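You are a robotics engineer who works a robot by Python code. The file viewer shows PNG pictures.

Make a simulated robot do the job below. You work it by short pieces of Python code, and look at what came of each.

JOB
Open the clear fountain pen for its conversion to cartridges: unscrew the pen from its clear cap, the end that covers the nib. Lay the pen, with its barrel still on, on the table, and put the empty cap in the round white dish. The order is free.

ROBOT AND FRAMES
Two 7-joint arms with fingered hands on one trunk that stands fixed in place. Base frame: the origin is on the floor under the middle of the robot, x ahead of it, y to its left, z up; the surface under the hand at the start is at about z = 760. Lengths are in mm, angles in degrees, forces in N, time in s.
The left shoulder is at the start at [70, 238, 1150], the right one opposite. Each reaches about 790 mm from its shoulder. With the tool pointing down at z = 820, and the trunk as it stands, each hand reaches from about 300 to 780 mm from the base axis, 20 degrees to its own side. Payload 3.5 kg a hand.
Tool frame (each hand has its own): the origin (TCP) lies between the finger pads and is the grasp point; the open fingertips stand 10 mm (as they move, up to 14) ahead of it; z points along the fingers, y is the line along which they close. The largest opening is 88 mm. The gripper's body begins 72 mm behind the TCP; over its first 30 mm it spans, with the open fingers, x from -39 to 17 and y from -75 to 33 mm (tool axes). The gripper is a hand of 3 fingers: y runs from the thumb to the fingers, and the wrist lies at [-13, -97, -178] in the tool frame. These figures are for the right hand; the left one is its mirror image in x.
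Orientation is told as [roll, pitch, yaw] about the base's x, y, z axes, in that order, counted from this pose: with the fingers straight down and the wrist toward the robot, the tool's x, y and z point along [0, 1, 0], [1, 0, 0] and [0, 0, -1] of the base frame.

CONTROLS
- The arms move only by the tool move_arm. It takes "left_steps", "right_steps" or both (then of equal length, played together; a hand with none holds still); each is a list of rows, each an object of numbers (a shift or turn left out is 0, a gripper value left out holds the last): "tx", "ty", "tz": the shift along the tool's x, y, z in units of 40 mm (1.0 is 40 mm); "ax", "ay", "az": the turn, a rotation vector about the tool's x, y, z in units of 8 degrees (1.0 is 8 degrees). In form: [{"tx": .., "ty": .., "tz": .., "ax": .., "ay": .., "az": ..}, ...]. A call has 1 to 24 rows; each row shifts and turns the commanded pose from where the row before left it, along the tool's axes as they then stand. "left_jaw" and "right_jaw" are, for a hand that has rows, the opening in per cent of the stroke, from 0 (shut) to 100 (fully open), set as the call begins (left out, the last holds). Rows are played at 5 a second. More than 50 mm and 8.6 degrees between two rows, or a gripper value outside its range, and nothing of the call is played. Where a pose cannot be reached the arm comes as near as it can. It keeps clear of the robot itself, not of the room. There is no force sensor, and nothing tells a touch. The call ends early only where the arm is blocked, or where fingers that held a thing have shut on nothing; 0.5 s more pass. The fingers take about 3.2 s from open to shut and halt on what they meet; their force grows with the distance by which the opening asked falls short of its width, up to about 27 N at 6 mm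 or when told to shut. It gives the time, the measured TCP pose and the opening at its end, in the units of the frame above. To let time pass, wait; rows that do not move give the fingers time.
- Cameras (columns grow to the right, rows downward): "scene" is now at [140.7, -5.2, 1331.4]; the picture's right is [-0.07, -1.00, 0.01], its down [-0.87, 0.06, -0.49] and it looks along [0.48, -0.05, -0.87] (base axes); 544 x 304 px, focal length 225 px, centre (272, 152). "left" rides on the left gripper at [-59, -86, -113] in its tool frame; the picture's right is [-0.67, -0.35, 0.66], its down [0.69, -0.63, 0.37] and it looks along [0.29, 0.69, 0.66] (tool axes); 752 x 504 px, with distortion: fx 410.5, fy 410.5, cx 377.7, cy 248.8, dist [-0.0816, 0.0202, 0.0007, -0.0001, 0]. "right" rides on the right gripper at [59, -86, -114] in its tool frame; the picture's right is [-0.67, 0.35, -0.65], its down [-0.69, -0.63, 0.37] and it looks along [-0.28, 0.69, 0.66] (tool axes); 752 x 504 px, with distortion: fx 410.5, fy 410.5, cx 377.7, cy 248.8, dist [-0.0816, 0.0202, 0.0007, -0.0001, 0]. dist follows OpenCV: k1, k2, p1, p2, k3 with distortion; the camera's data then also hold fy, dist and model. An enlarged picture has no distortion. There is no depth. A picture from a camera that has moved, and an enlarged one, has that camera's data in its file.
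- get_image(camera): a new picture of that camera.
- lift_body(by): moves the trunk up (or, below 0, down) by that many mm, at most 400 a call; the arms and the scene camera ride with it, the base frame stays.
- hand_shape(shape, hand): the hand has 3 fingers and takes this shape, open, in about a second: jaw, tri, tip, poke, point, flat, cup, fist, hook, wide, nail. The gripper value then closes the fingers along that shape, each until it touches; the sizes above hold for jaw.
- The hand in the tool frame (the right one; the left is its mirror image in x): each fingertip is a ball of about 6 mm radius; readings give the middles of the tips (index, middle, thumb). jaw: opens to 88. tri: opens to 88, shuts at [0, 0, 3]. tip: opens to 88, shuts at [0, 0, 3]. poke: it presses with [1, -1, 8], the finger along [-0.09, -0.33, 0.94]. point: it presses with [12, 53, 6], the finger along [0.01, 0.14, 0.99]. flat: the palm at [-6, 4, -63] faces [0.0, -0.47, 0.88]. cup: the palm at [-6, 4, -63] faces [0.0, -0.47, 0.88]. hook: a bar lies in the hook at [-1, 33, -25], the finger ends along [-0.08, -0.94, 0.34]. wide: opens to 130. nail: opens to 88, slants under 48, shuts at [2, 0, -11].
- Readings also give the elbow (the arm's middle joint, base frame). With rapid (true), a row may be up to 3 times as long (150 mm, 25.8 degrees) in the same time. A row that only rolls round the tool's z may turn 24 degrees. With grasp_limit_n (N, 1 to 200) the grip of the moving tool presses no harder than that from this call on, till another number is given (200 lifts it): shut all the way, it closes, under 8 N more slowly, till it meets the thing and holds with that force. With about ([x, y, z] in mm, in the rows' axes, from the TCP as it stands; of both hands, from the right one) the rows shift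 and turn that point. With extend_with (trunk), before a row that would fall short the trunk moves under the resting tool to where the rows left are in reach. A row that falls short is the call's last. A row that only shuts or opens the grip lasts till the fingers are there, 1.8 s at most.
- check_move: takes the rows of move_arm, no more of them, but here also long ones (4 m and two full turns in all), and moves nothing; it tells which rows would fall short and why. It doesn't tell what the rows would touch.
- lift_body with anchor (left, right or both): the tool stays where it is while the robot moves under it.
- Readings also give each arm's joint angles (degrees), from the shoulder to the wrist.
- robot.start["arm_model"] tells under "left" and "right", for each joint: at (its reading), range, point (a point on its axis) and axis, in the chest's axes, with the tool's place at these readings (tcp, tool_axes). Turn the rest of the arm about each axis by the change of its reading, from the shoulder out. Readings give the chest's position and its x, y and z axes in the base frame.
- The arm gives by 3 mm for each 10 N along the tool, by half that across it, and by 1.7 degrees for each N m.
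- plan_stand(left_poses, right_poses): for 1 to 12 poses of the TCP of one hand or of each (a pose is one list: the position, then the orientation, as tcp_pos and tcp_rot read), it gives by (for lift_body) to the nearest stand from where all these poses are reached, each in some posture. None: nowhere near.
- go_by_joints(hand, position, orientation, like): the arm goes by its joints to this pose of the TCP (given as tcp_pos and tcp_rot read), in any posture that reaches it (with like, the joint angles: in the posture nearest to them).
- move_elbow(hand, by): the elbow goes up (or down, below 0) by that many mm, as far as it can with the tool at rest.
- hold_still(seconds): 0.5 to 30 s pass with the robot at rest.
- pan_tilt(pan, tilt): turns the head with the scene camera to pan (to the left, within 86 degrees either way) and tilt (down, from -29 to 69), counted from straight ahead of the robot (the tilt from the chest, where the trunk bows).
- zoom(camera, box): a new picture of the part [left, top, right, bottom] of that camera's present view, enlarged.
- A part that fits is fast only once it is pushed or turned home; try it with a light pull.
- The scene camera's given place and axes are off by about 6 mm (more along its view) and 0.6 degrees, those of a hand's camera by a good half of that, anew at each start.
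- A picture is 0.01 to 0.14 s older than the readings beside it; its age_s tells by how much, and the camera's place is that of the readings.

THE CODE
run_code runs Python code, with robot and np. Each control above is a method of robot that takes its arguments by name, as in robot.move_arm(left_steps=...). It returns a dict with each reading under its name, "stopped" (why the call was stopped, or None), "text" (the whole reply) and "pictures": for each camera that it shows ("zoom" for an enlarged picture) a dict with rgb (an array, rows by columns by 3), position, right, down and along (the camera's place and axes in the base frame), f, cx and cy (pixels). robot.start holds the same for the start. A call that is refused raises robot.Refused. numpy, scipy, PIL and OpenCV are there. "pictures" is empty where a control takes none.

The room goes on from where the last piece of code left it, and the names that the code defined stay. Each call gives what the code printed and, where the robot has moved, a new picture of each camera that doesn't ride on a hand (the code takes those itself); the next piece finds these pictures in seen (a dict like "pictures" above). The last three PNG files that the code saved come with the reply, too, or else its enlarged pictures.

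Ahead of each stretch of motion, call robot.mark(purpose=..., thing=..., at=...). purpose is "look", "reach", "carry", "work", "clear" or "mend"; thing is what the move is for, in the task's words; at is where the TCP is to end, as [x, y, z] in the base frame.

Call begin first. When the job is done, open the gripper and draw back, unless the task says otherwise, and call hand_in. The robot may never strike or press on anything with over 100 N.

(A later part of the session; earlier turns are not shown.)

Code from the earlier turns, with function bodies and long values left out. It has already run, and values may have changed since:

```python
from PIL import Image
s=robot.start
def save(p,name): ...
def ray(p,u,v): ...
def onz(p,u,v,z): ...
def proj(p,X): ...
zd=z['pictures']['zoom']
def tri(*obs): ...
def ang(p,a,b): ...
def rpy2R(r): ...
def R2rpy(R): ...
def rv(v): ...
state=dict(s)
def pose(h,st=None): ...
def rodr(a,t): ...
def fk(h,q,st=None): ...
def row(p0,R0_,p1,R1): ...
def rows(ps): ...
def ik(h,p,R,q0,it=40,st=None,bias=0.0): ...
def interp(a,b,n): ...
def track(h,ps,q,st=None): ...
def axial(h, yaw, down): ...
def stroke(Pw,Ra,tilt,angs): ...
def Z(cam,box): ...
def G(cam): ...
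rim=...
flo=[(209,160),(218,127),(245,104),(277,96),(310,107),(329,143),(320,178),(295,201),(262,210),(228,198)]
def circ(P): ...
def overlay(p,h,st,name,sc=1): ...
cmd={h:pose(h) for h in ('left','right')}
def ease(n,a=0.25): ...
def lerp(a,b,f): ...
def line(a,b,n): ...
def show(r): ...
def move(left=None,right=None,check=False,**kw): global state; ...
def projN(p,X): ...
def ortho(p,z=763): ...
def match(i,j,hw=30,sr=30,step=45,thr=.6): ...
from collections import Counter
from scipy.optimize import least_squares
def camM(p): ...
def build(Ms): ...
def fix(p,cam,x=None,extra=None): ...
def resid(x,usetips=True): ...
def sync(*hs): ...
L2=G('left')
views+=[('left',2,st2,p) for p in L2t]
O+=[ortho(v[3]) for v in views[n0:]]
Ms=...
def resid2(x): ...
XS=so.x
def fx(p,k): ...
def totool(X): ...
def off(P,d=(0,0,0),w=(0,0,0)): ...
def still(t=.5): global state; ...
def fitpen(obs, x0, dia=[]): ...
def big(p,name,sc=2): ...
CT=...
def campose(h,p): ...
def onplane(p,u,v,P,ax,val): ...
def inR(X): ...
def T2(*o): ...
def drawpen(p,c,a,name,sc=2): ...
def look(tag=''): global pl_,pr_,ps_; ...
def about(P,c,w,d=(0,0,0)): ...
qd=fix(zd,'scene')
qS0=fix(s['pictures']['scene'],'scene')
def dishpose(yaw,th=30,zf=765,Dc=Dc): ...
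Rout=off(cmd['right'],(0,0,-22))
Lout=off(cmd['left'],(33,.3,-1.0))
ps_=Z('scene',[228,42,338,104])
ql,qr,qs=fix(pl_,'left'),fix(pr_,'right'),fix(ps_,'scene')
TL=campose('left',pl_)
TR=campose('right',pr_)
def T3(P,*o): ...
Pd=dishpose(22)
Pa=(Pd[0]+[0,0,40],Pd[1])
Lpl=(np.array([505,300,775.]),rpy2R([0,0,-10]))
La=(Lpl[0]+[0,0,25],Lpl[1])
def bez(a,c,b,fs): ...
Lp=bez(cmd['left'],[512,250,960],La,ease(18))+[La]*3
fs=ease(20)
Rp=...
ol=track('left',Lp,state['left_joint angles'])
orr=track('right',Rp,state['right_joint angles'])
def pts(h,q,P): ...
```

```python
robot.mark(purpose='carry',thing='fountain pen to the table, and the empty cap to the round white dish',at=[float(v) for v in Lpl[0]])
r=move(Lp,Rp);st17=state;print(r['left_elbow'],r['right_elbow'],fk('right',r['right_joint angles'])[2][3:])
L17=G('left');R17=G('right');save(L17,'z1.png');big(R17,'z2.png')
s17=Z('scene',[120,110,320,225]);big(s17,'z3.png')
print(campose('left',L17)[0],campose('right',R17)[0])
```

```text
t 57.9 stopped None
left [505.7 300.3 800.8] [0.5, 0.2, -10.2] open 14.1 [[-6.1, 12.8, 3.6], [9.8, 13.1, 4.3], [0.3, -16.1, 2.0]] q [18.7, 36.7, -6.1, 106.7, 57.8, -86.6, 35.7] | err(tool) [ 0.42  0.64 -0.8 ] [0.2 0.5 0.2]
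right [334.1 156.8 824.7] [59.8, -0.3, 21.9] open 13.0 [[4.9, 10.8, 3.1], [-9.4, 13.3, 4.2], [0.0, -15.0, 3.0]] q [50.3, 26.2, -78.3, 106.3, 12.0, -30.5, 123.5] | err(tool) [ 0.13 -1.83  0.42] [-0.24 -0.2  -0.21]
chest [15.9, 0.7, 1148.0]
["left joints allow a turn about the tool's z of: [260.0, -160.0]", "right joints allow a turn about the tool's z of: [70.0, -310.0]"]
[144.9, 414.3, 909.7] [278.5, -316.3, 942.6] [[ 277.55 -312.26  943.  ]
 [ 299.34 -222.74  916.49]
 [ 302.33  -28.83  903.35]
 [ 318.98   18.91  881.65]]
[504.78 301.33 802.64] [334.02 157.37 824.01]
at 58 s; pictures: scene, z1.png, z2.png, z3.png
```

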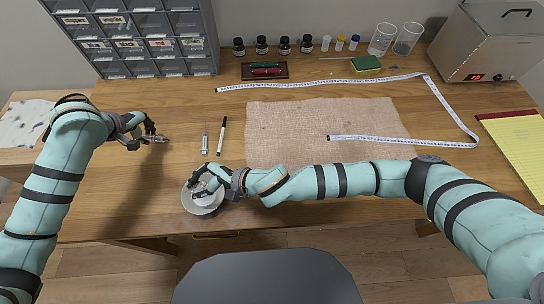

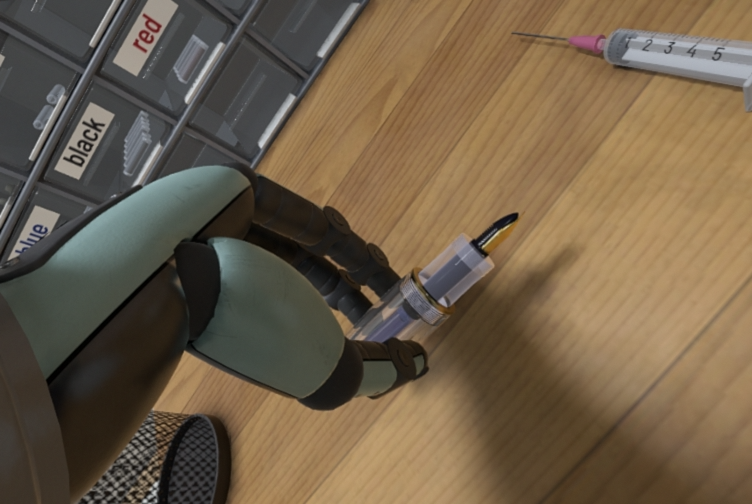

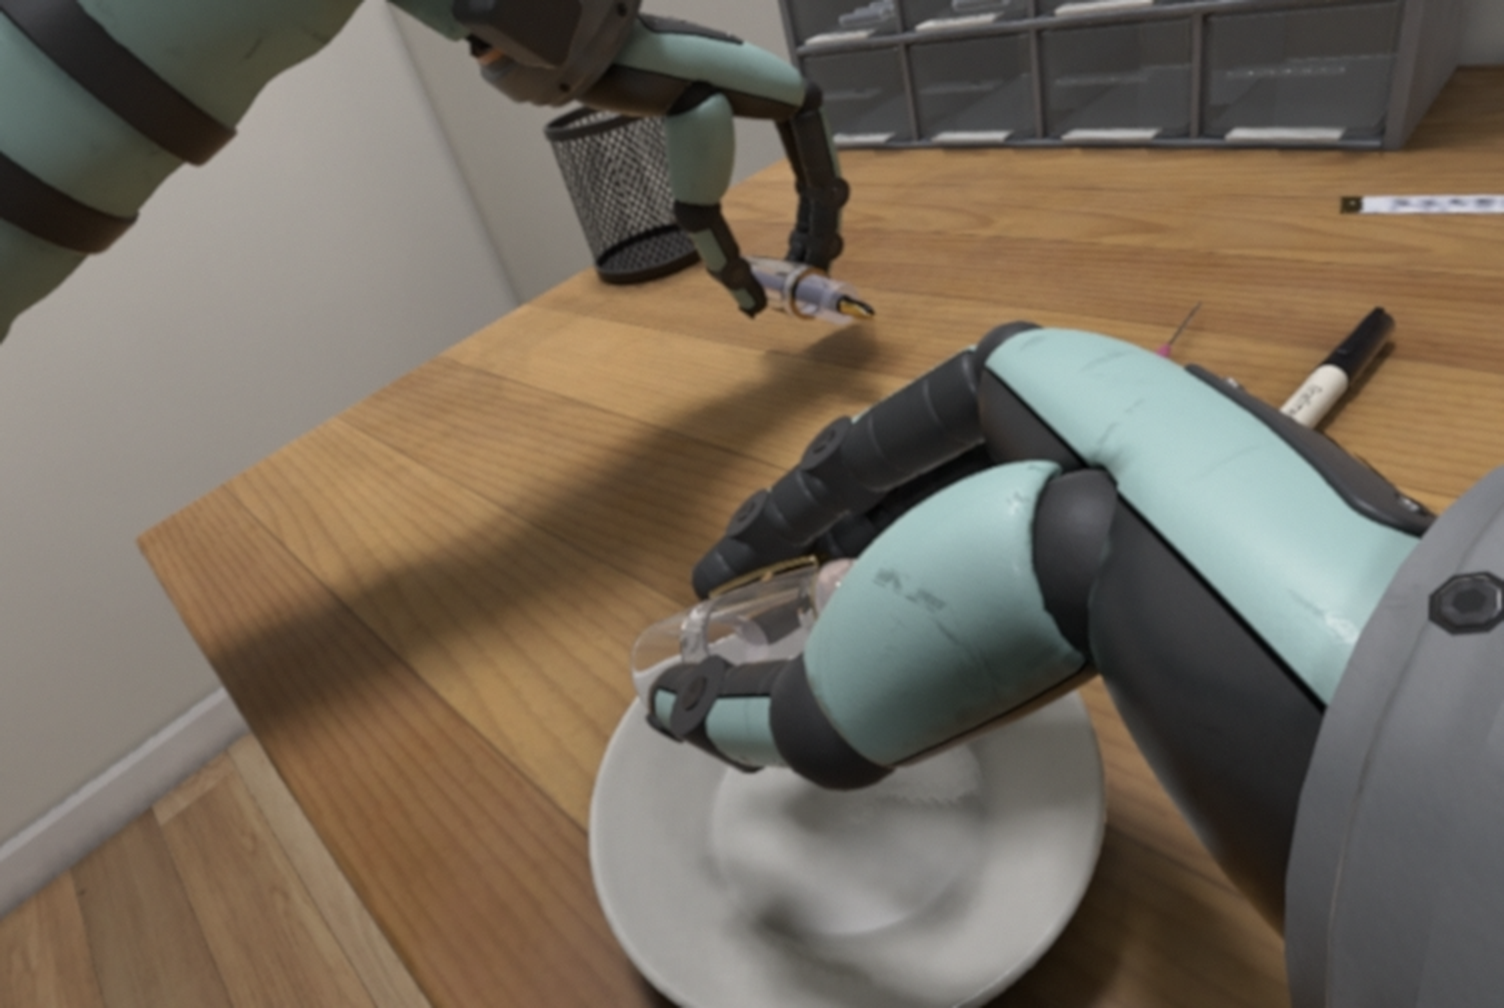

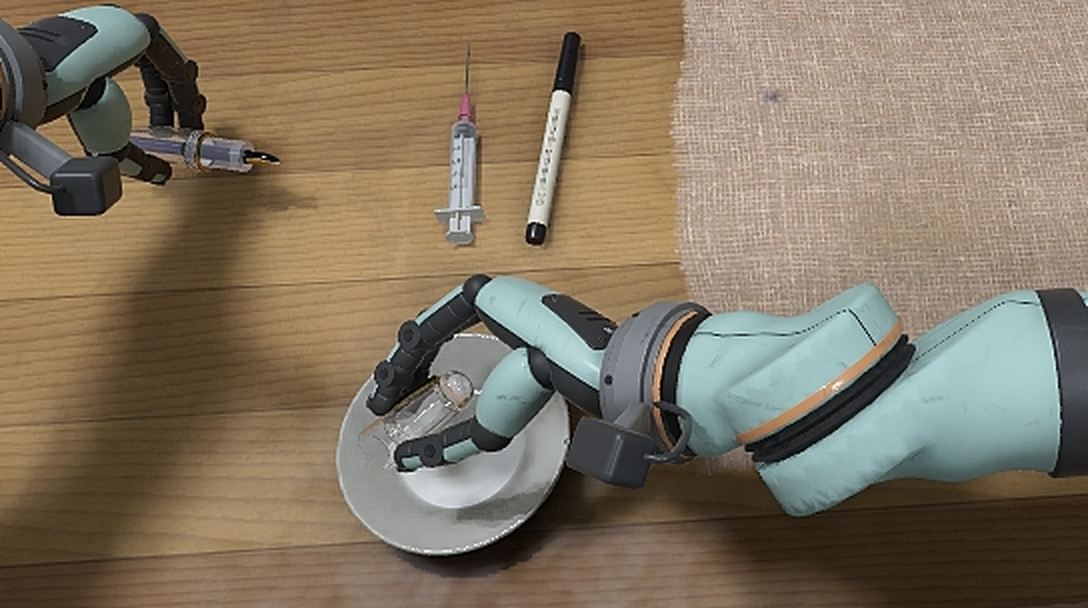

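```python
n0=len(views)
new=[('left',3,st17,Z('left',b)) for b in ([376,0,752,252],[376,252,752,504])]+[('right',3,st17,Z('right',b)) for b in ([60,150,400,380],[420,60,752,280])]+[('scene',3,st17,Z('scene',b)) for b in ([100,120,240,198],[170,60,310,138],[100,170,240,248])]
views+=new;O+=[ortho(v[3]) for v in new]
for j in range(n0,len(views)):
    for i in range(j):
        if views[i][:2]!=views[j][:2]: Ms+=match(i,j)
print(Counter((views[m[0]][:2],views[m[1]][:2]) for m in Ms if m[1]>=n0))
keys=sorted(set(v[:2] for v in views));base={v[:2]:v[3] for v in views};ka,kb,da,db=build(Ms)
cloth=np.array([1.0 if (-400<m[2][1]<20 and 350<m[2][0]<630) else 0. for m in Ms]);PS=[.8,.15]
XSold=XS.copy()
so=least_squares(resid2,np.r_[XS[:19],np.zeros(6*len(keys)),1.]);XS=so.x
print(XS[:18].reshape(3,6),760+XS[18],XS[-1]);print(keys,'\n',XS[19:-1].reshape(-1,6))
for h,p in (('left',L17),('right',R17)):
    print(h,'TCP by table',campose(h,p)[0]+fx(p,(h,3))['position']-fix(p,h)['position'])
print('left at pick (reading 775.9)',campose('left',L2)[0]+fx(L2,('left',2))['position']-fix(L2,'left')['position'])
dr=Z('right',[280,310,570,504]);big(dr,'z1.png')
lr=Z('right',[335,110,461,194]);big(lr,'z2.png')
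ds=Z('scene',[155,165,255,225]);big(ds,'z3.png')
```

```text
Counter({(('right', 0), ('scene', 3)): 124, (('left', 0), ('scene', 3)): 72, (('scene', 1), ('scene', 3)): 66, (('left', 0), ('right', 3)): 27, (('right', 0), ('right', 3)): 27, (('left', 1), ('scene', 3)): 20, (('right', 3), ('scene', 3)): 18, (('right', 1), ('scene', 3)): 10, (('left', 3), ('scene', 3)): 9, (('left', 0), ('left', 3)): 8, (('left', 1), ('right', 3)): 7, (('right', 1), ('right', 3)): 4, (('scene', 1), ('right', 3)): 4, (('scene', 1), ('left', 3)): 3, (('right', 0), ('left', 3)): 2, (('right', 1), ('left', 3)): 2, (('left', 3), ('right', 3)): 2, (('left', 1), ('left', 3)): 1, (('left', 2), ('scene', 3)): 1})
[[ 1.85  0.95  1.37 -0.16  0.16 -0.07]
 [-0.67  2.4  -3.45 -0.28  0.21 -0.06]
 [-0.96 -0.44  2.05  0.18  0.33 -0.29]] 762.4920040798829 1.2007191420541508
[('left', 0), ('left', 1), ('left', 2), ('left', 3), ('right', 0), ('right', 1), ('right', 3), ('scene', 1), ('scene', 3)] 
 [[ 1.43  1.2   2.14  0.03  0.01 -0.03]
 [-1.08  0.01 -0.1  -0.14 -0.12 -0.02]
 [ 0.22  0.3  -2.48 -0.17  0.01 -0.06]
 [ 0.49 -0.83  0.65  0.17  0.21  0.07]
 [ 0.24 -0.24 -0.11 -0.03 -0.09 -0.09]
 [-0.89  0.14 -0.   -0.11  0.18  0.02]
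 [ 0.79  0.04 -0.48  0.12 -0.02  0.05]
 [ 0.28 -0.12 -0.06  0.   -0.   -0.01]
 [-0.32  0.1   0.09  0.02  0.03 -0.01]]
left TCP by table [505.44 300.49 802.19]
right TCP by table [334.29 156.48 824.05]
left at pick (reading 775.9) [550.47 -71.56 777.09]
at 58 s; pictures: z1.png, z2.png, z3.png
```

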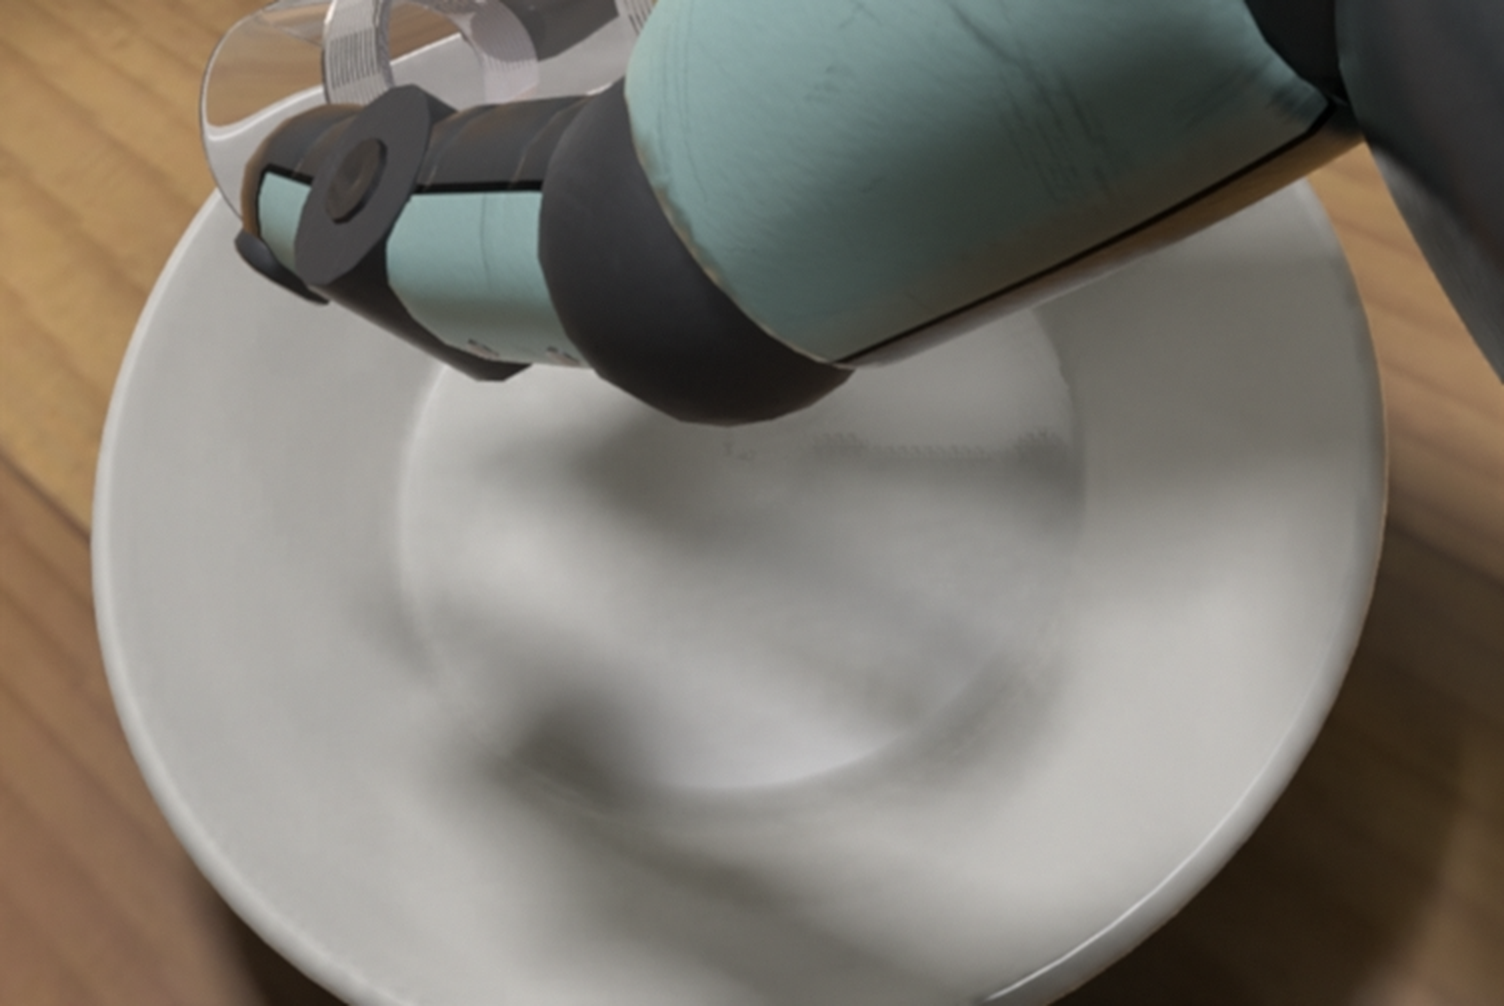

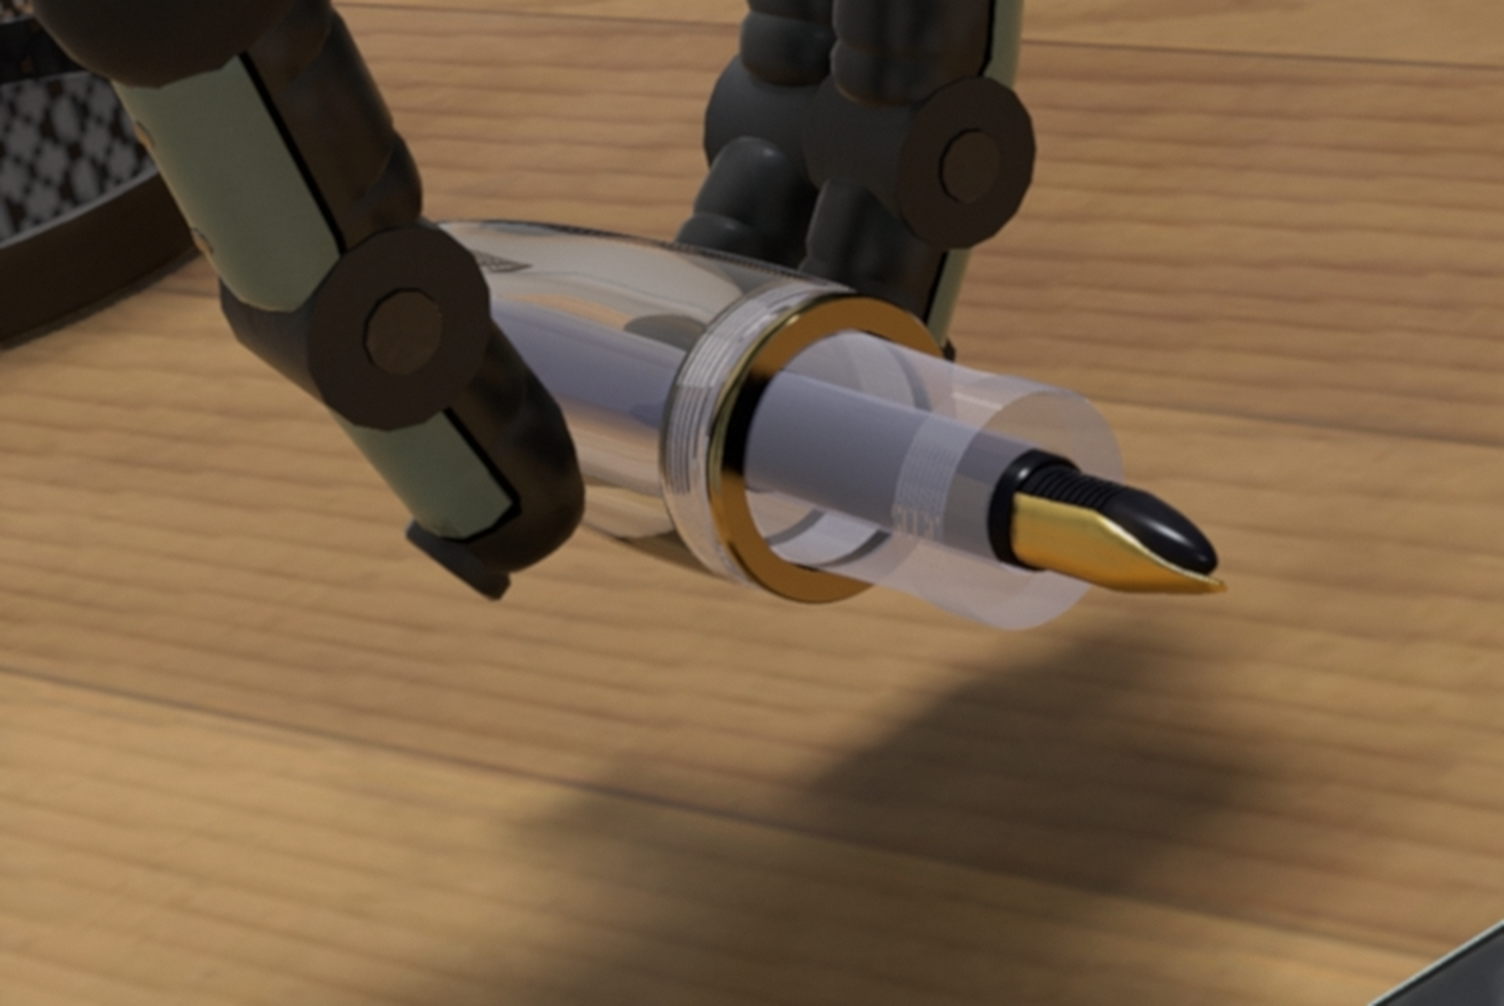

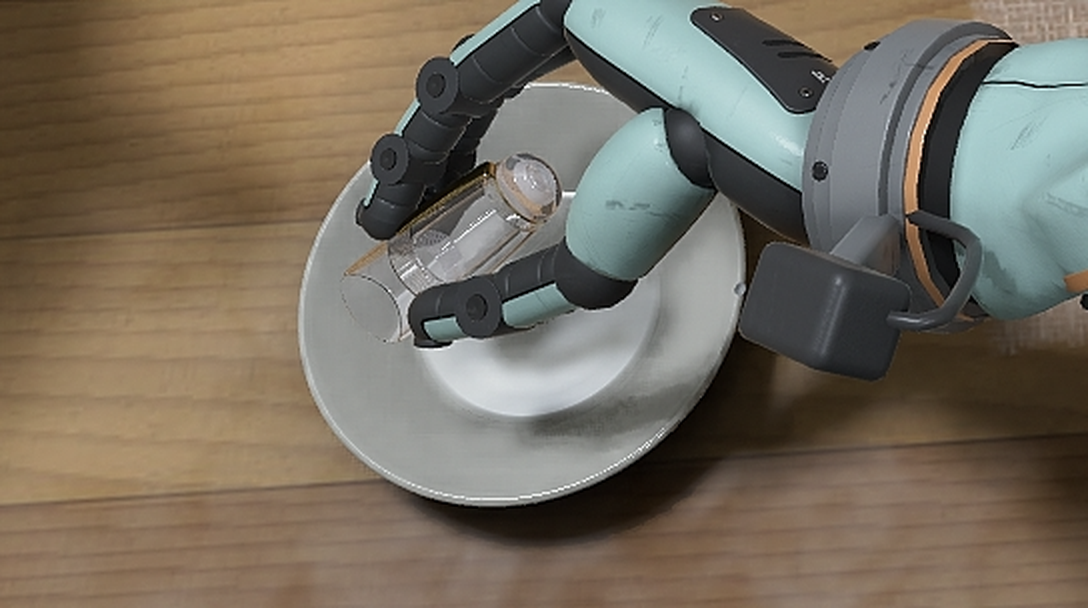

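```python
qr=fx(dr,('right',3));qd=fix(zd,'scene');qs=fx(ds,('scene',3))
print('floor centre',tri((qr,728/2,453/2),(qd,269,153)))
rimR=np.array([(215,192),(140,320),(92,540),(115,750),(200,895),(345,1003),(1070,1003),(1250,840),(1365,620),(1388,480),(1365,300),(1312,180)])/2
floR=np.array([(440,370),(402,500),(418,640),(735,793),(880,755),(1000,660),(1083,480),(1068,380)])/2
for zz in (762,765,768,771): print('floor',zz,circ([onz(qr,*u,zz) for u in floR]),onz(qr,364,226.5,zz),circ([onz(qd,*u,zz) for u in flo]))
for zz in (778,781,784,787): print('rim',zz,circ([onz(qr,*u,zz) for u in rimR]),circ([onz(qd,*u,zz) for u in rim]))
ql=fx(L17,('left',3));q2=fx(lr,('right',3))
print('ring',tri((ql,433,292),(q2,838/2,450/2)),'secend',tri((ql,477,250),(q2,1033/2,510/2)),'nib',tri((ql,524,212),(q2,1225/2,586/2)))
```

```text
floor centre (array([338.79, 144.13, 770.67]), [0.12, 0.12])
floor 762 (array([342.86, 149.43]), np.float64(32.22916069735503), np.float64(0.6073356800522608)) [342.27 148.78 762.  ] (array([342.54, 146.36]), np.float64(30.369975630718017), np.float64(0.3874148764012916))
floor 765 (array([341.69, 147.81]), np.float64(31.662499661738032), np.float64(0.596657354648271)) [341.11 147.17 765.  ] (array([341.48, 145.56]), np.float64(30.20951661749183), np.float64(0.38536797950766843))
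floor 768 (array([340.53, 146.2 ]), np.float64(31.09583862612056), np.float64(0.585979029244297)) [339.95 145.56 768.  ] (array([340.43, 144.77]), np.float64(30.049057604260437), np.float64(0.3833210826140612))
floor 771 (array([339.36, 144.58]), np.float64(30.52917759050449), np.float64(0.5753007038403068)) [338.8  143.96 771.  ] (array([339.37, 143.97]), np.float64(29.888598591032025), np.float64(0.38127418572044275))
rim 778 (array([341.22, 148.09]), np.float64(57.1623745155752), np.float64(0.34295815338554486)) (array([341.9 , 146.83]), np.float64(54.85479757157854), np.float64(0.5246404458585706))
rim 781 (array([339.97, 146.33]), np.float64(56.05333472141985), np.float64(0.3363042268638315)) (array([340.81, 146.01]), np.float64(54.55656999262042), np.float64(0.5217881474832362))
rim 784 (array([338.71, 144.57]), np.float64(54.94429492726569), np.float64(0.32965030034211107)) (array([339.72, 145.18]), np.float64(54.25834241365911), np.float64(0.5189358491078935))
rim 787 (array([337.45, 142.81]), np.float64(53.835255133111694), np.float64(0.3229963738203948)) (array([338.64, 144.36]), np.float64(53.96011483469832), np.float64(0.5160835507325555))
ring (array([498.55, 279.5 , 800.35]), [0.53, 0.53]) secend (array([494.47, 258.82, 800.56]), [0.17, 0.17]) nib (array([489.72, 239.96, 799.9 ]), [0.19, 0.19])
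at 58 s; pictures: none, as the robot has not moved
```

```python
pl17=Z('left',[330,110,690,400]);pr17=Z('right',[260,240,500,400])
sync()
Ld=(cmd['left'][0]+[0,0,-27.5],cmd['left'][1]);Rd=(cmd['right'][0]+[0,0,-33.5],cmd['right'][1])
r=move(line(cmd['left'],Ld,7),line(cmd['right'],Rd,7));st18=state
pl18=Z('left',[330,110,690,400]);pr18=Z('right',[260,240,500,400])
Image.fromarray(np.vstack([np.hstack([pl17['rgb'],pl18['rgb']]),np.hstack([pr17['rgb'],pr18['rgb']])])).save('z1.png')
lr=Z('right',[335,110,461,194]);big(lr,'z2.png')
dr=Z('right',[220,240,600,504]);big(dr,'z3.png')
print(campose('left',pl18)[0],campose('right',pr18)[0])
```

```text
t 59.7 stopped None
left [505.5 301.9 772.7] [0.5, 0.2, -10.2] open 14.5 [[-6.1, 12.8, 3.6], [8.9, 13.0, 4.2], [0.3, -16.1, 2.0]] q [17.2, 34.4, -6.7, 103.1, 53.9, -81.2, 31.5] | err(tool) [ 1.53 -0.48  0.62] [0. 0. 0.]
right [335.5 157.7 790.3] [60.0, -0.2, 22.0] open 13.4 [[4.9, 10.8, 3.1], [-9.4, 13.3, 4.2], [0.0, -15.0, 3.0]] q [46.8, 24.0, -78.4, 100.1, 7.9, -24.9, 120.7] | err(tool) [-0.63  1.63  0.73] [0.14 0.2  0.04]
chest [15.5, 0.6, 1148.5]
["left joints allow a turn about the tool's z of: [260.0, -160.0]", "right joints allow a turn about the tool's z of: [80.0, -310.0]"]
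[505.58 300.78 772.81] [336.84 158.78 790.61]
at 60 s; pictures: scene, z1.png, z2.png, z3.png
```

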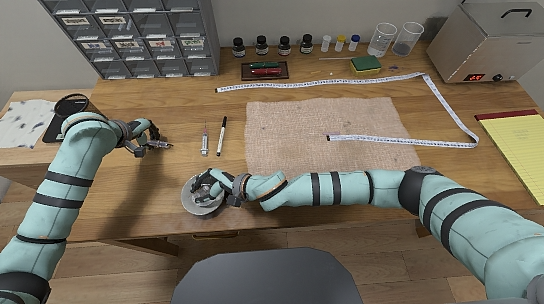

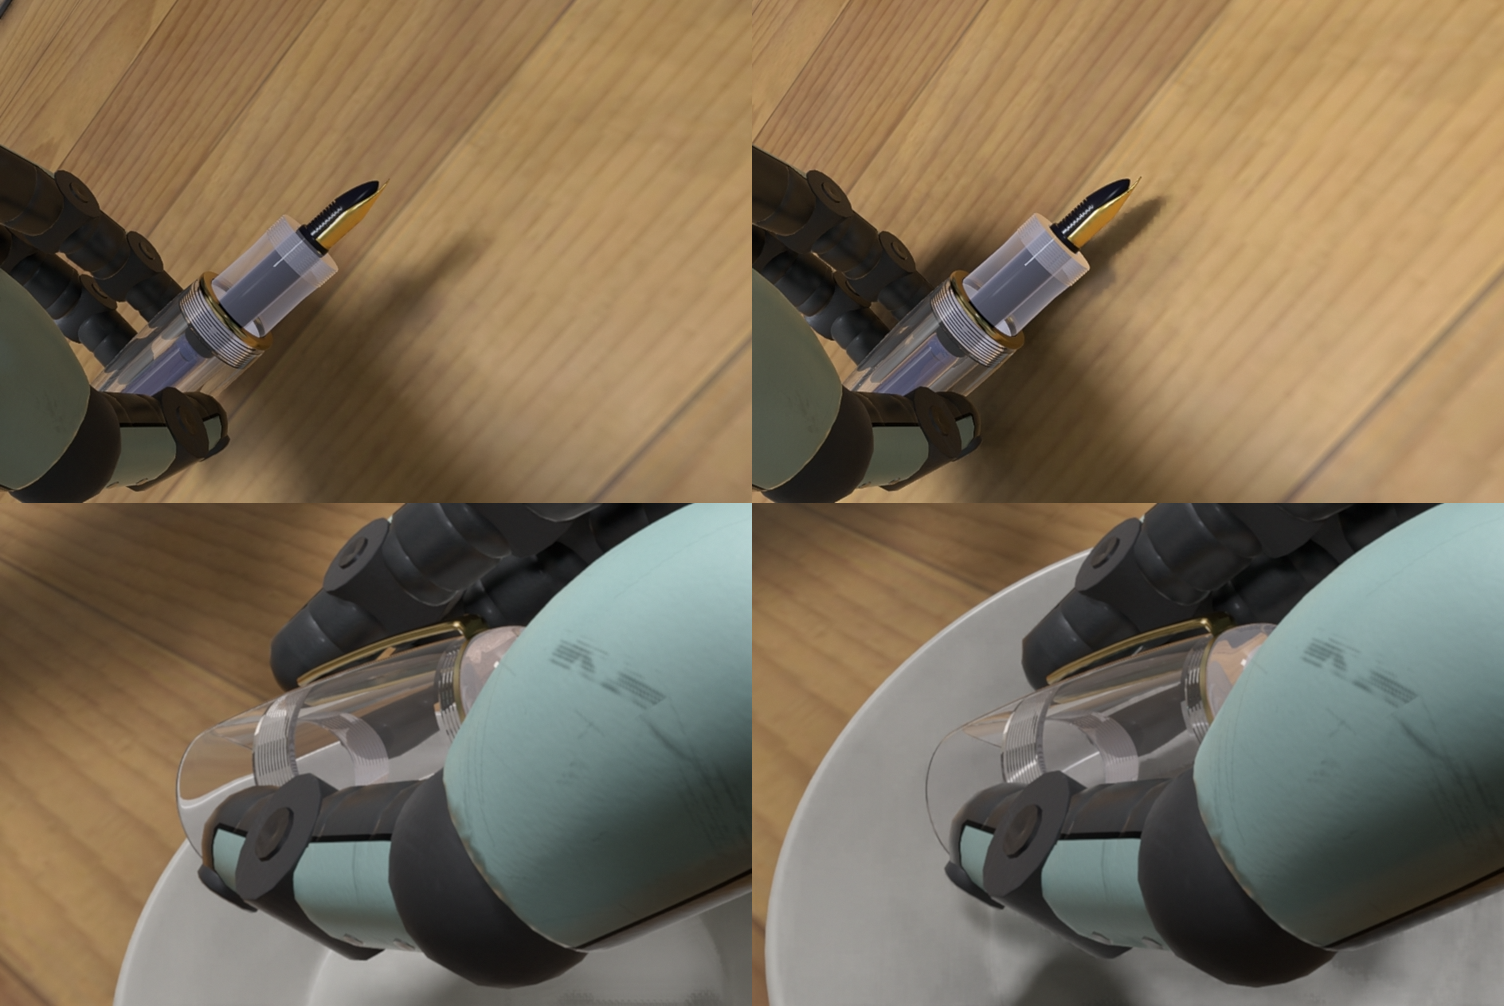

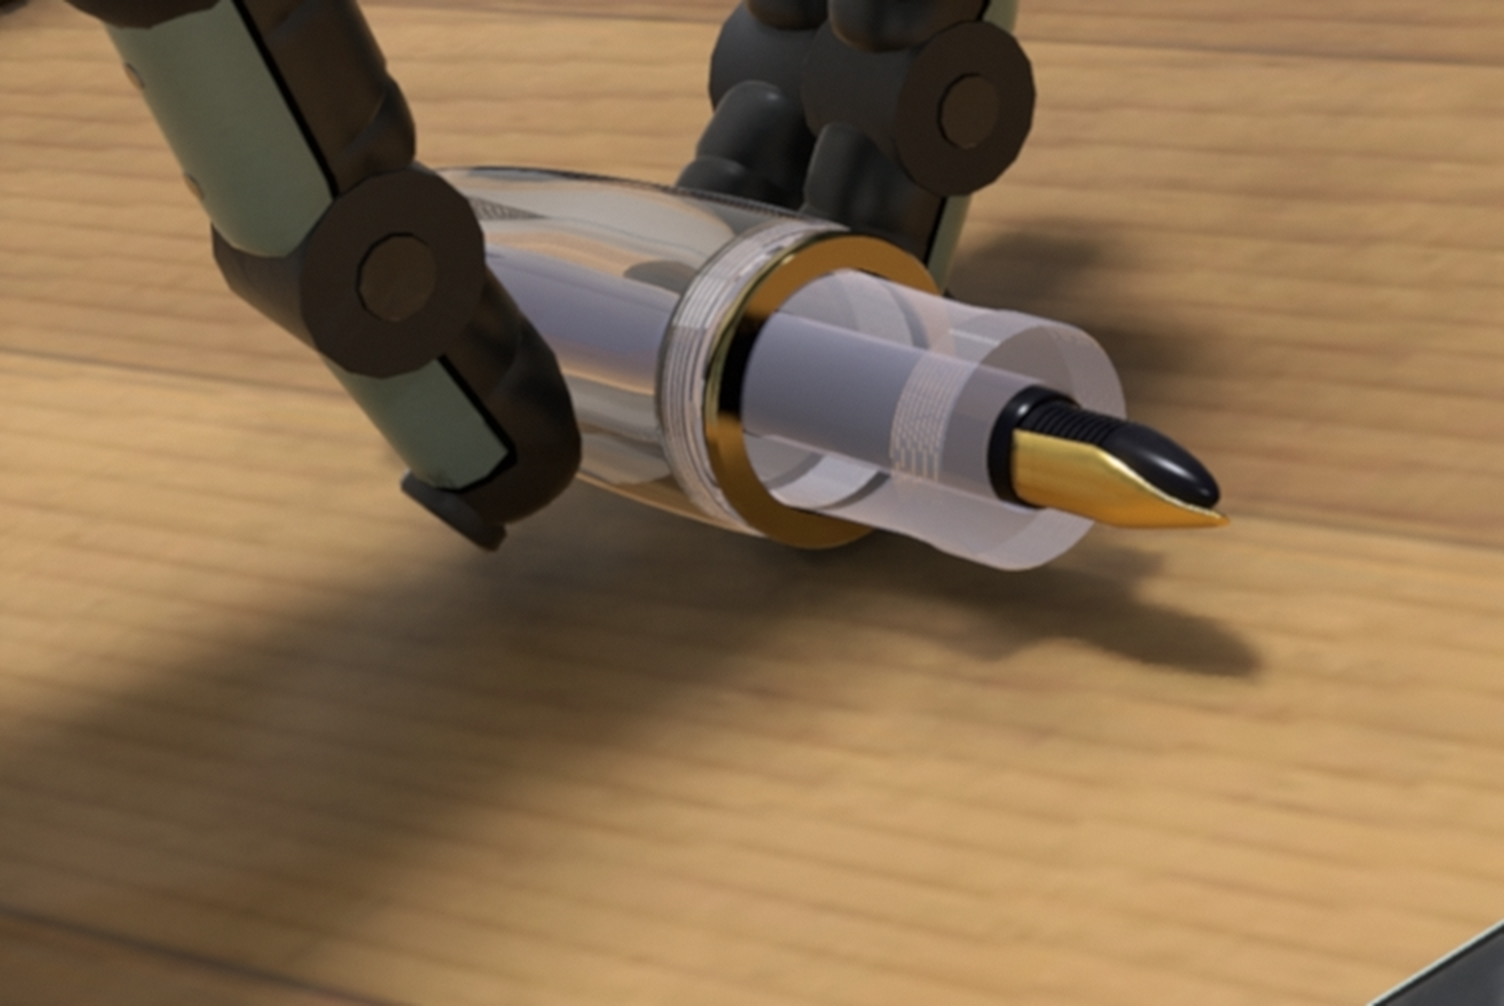

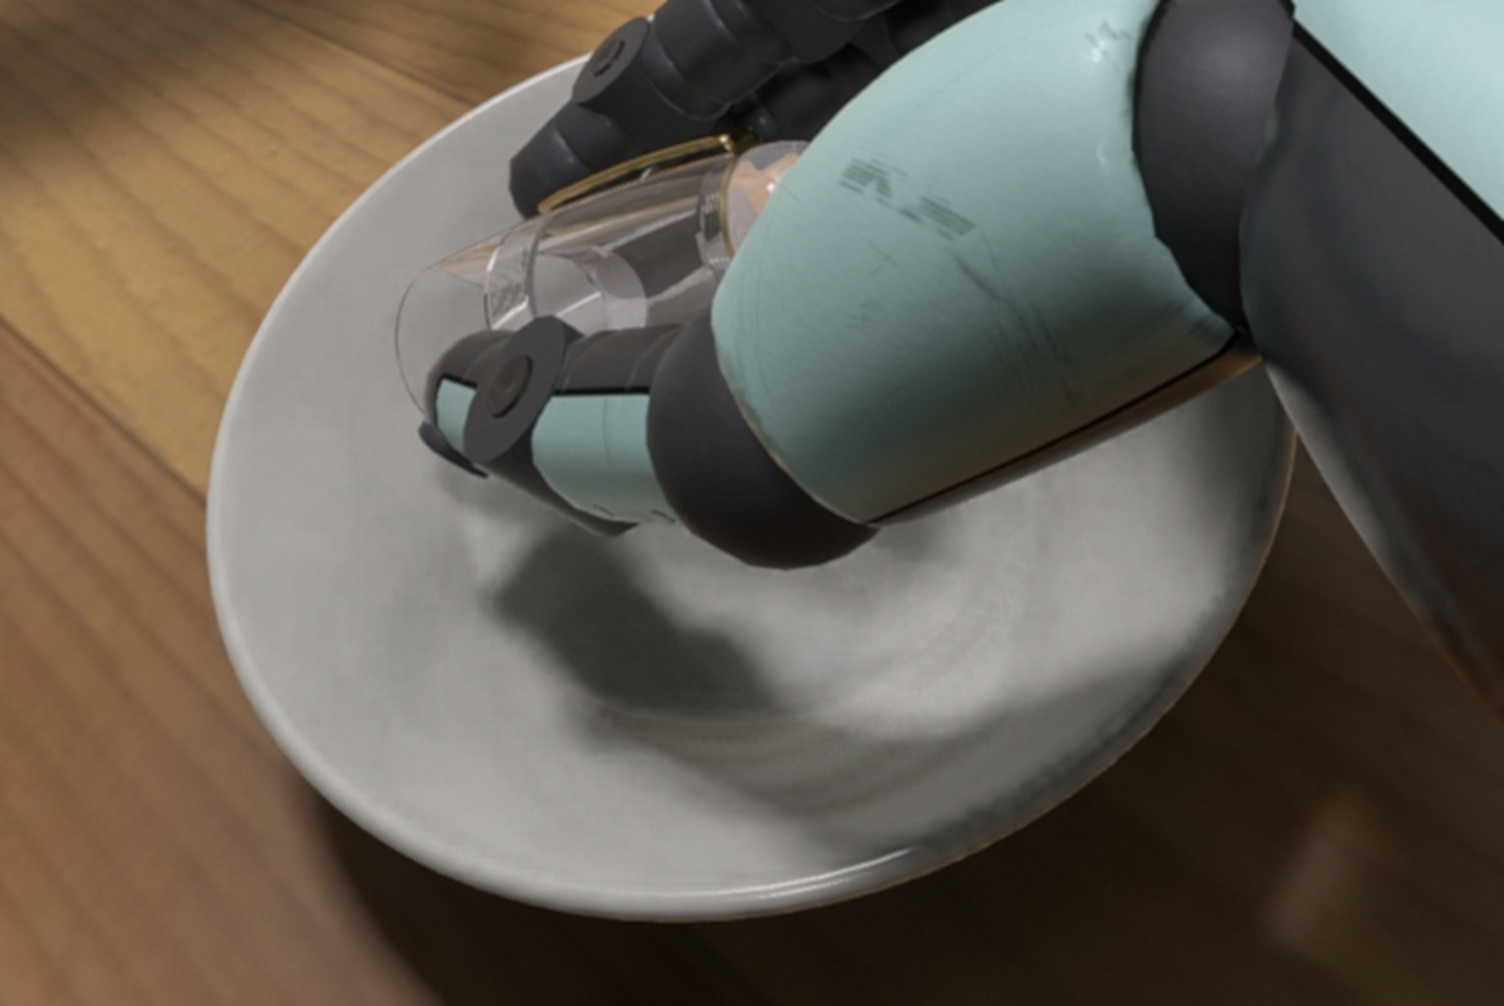

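```python
robot.mark(purpose='clear',thing='fountain pen and its cap',at=[490,310,900])
r=move([cmd['left']]*3,[cmd['right']]*3,left_jaw=30,right_jaw=32)
pl19=Z('left',[330,110,690,400]);big(pl19,'z1.png')
dr=Z('right',[220,240,600,504]);big(dr,'z2.png')
big(Z('scene',[120,120,270,225]),'z3.png')
```

```text
t 61.5 stopped None
left [505.5 301.9 772.3] [0.5, 0.2, -10.2] open 24.0 [[-5.3, 18.5, 4.6], [10.9, 19.8, 4.4], [0.3, -20.2, 3.2]] q [17.2, 34.4, -6.7, 103.1, 53.9, -81.2, 31.5] | err(tool) [ 1.53 -0.48  1.02] [0. 0. 0.]
right [335.6 157.7 790.3] [60.0, -0.2, 22.0] open 24.7 [[4.6, 19.9, 4.2], [-8.7, 20.7, 3.1], [-1.0, -21.8, 2.9]] q [46.8, 24.1, -78.4, 100.2, 7.9, -25.0, 120.7] | err(tool) [-0.65  1.72  0.7 ] [0.14 0.2  0.04]
chest [15.6, 0.7, 1148.5]
["left joints allow a turn about the tool's z of: [260.0, -160.0]", "right joints allow a turn about the tool's z of: [80.0, -310.0]"]
at 62 s; pictures: scene, z1.png, z2.png, z3.png
```

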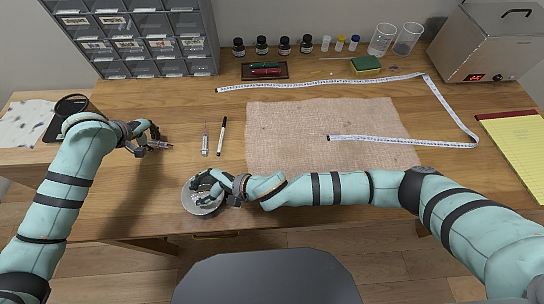

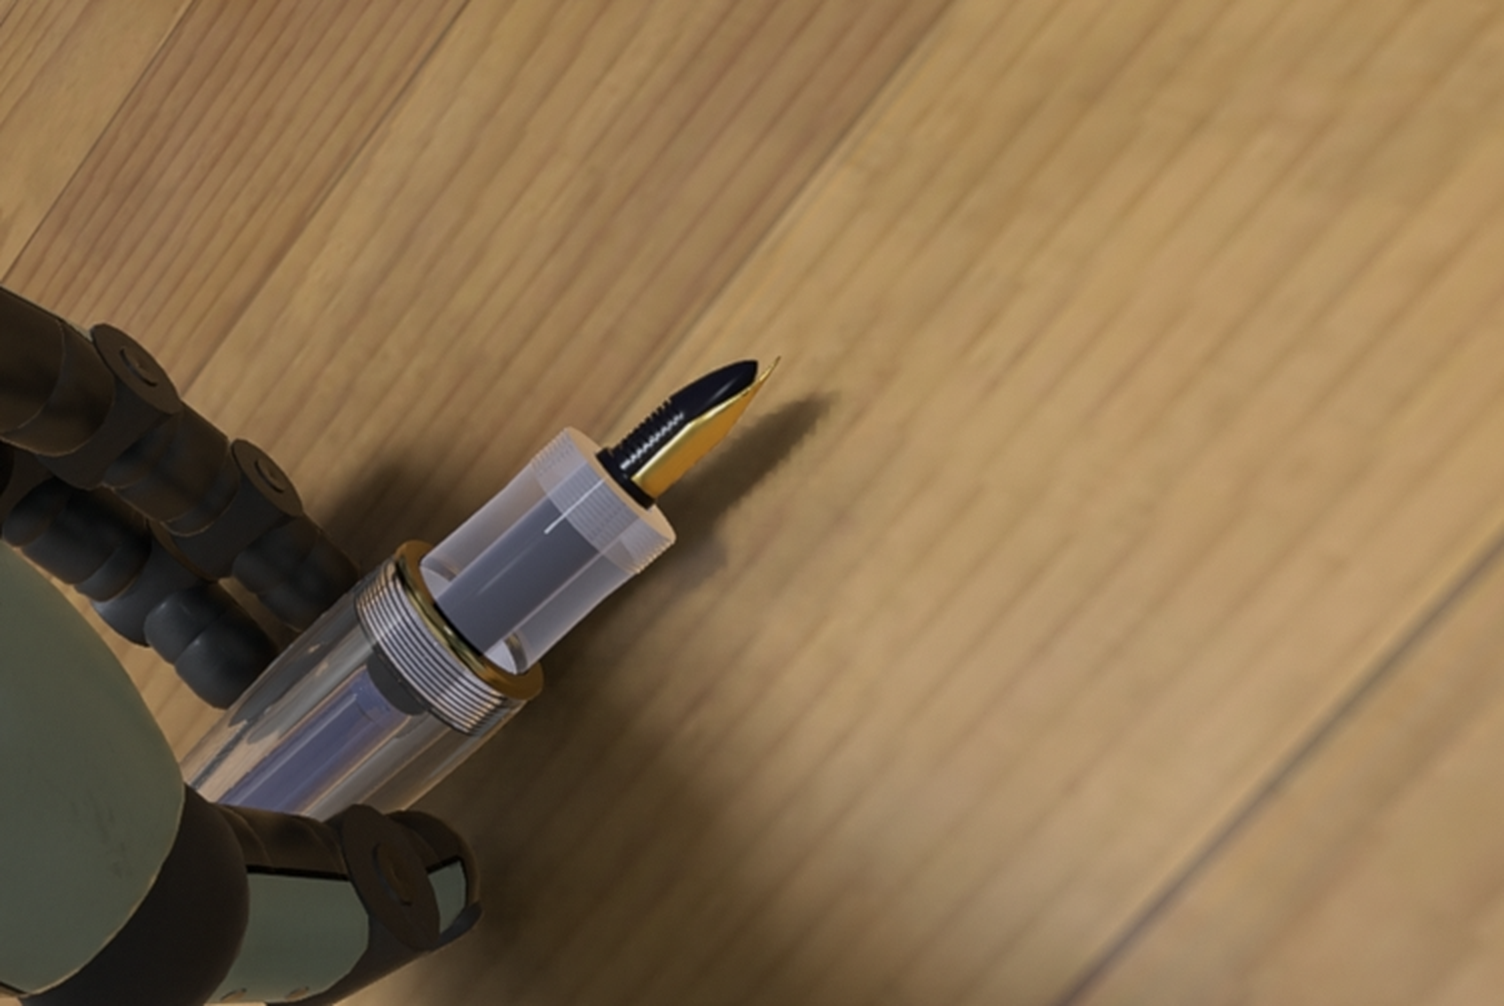

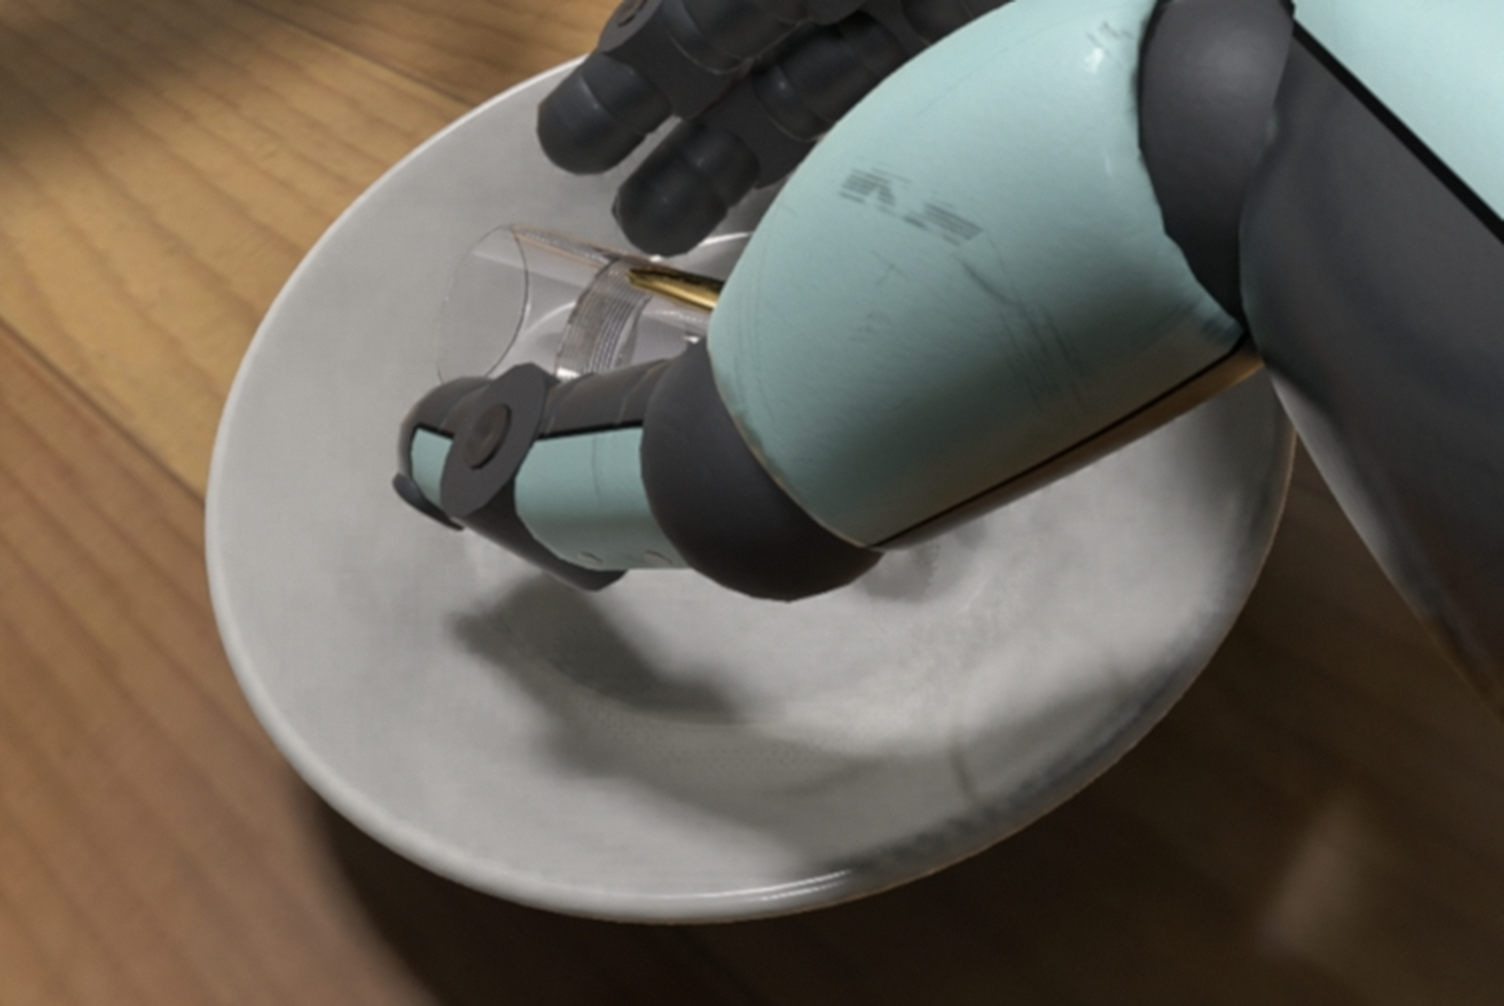

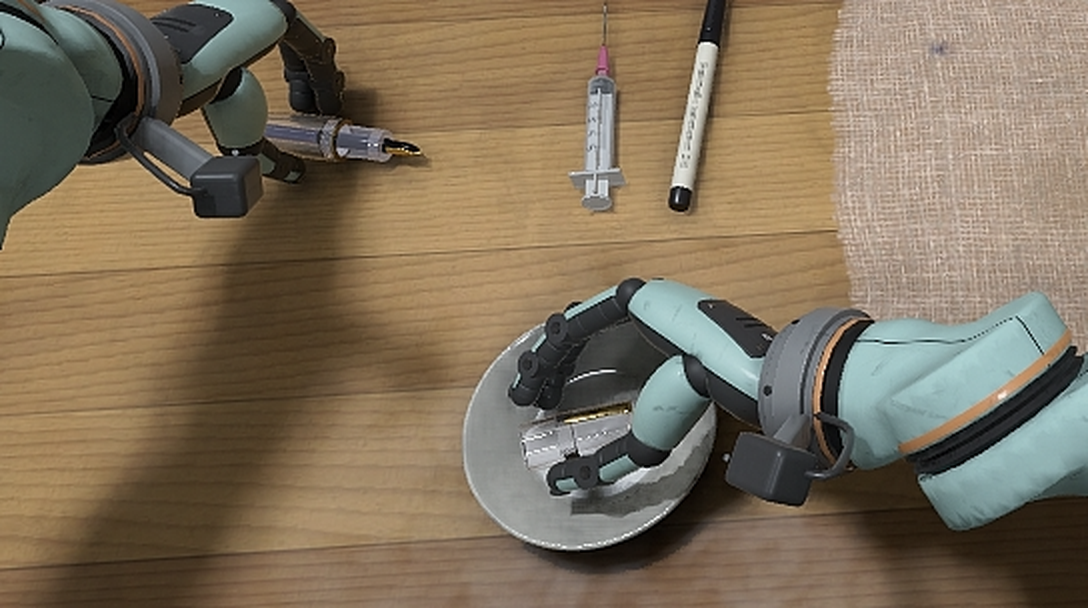

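```python
sync()
fs=ease(12,.35)
Le=(np.array([495,320,930.]),cmd['left'][1]);Re=(np.array([390,0,950.]),axial('right',5,35))
Lp=bez(cmd['left'],cmd['left'][0]+[0,0,100],Le,fs)
Rp=[(p,lerp(cmd['right'],Re,f*f)[1]) for (p,_),f in zip(bez(cmd['right'],cmd['right'][0]+[0,0,120],Re,fs),fs)]
if move(Lp,Rp,check=True):
    robot.mark(purpose='clear',thing='fountain pen and its cap',at=[495,320,930])
    r=move(Lp,Rp,left_jaw=100,right_jaw=100)
    big(Z('scene',[120,115,280,225]),'z1.png')
    a=Z('scene',[120,125,195,167]);b=Z('scene',[160,170,245,218])
    Image.fromarray(np.vstack([a['rgb'],b['rgb']])).resize((1088,1216),Image.LANCZOS).save('z2.png')
    Sf=G('scene');Image.fromarray(np.vstack([s['pictures']['scene']['rgb'],Sf['rgb']])).resize((1088,1216),Image.LANCZOS).save('z3.png')
```

```text
left_steps 12 max mm 19.79193035747701 max deg 0.0
right_steps 12 max mm 30.95109292771263 max deg 3.0045115477869007
every row is in reach
left fingertips at the last pose, as now bent (base frame): [[513.0, 312.0, 927.0], [515.0, 327.0, 927.0], [475.0, 324.0, 928.0]]
right fingertips at the last pose, as now bent (base frame): [[410.0, 8.0, 953.0], [410.0, 0.0, 942.0], [369.0, 1.0, 950.0]]
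t 65.0 stopped None
left [495.2 320.1 931. ] [0.5, 0.2, -10.2] open 87.0 [[-5.3, 50.5, 1.8], [9.8, 49.2, 2.4], [0.2, -49.3, 0.2]] q [26.3, 48.2, 1.2, 117.0, 81.2, -108.2, 51.6] | err(tool) [ 0.14  0.18 -1.  ] [0. 0. 0.]
right [392.8   0.1 951.2] [55.1, 0.0, 4.9] open 81.0 [[4.7, 49.4, 2.1], [-9.3, 49.8, 3.1], [0.3, -51.4, 1.1]] q [55.8, 58.3, -65.3, 136.9, 31.2, -51.1, 136.7] | err(tool) [ 0.9   2.8  -0.81] [-0.08  0.1   0.06]
chest [16.0, 0.2, 1147.9]
["left joints allow a turn about the tool's z of: [120.0, -50.0]", "right joints allow a turn about the tool's z of: [40.0, -330.0]"]
at 66 s; pictures: scene, z1.png, z2.png, z3.png
```

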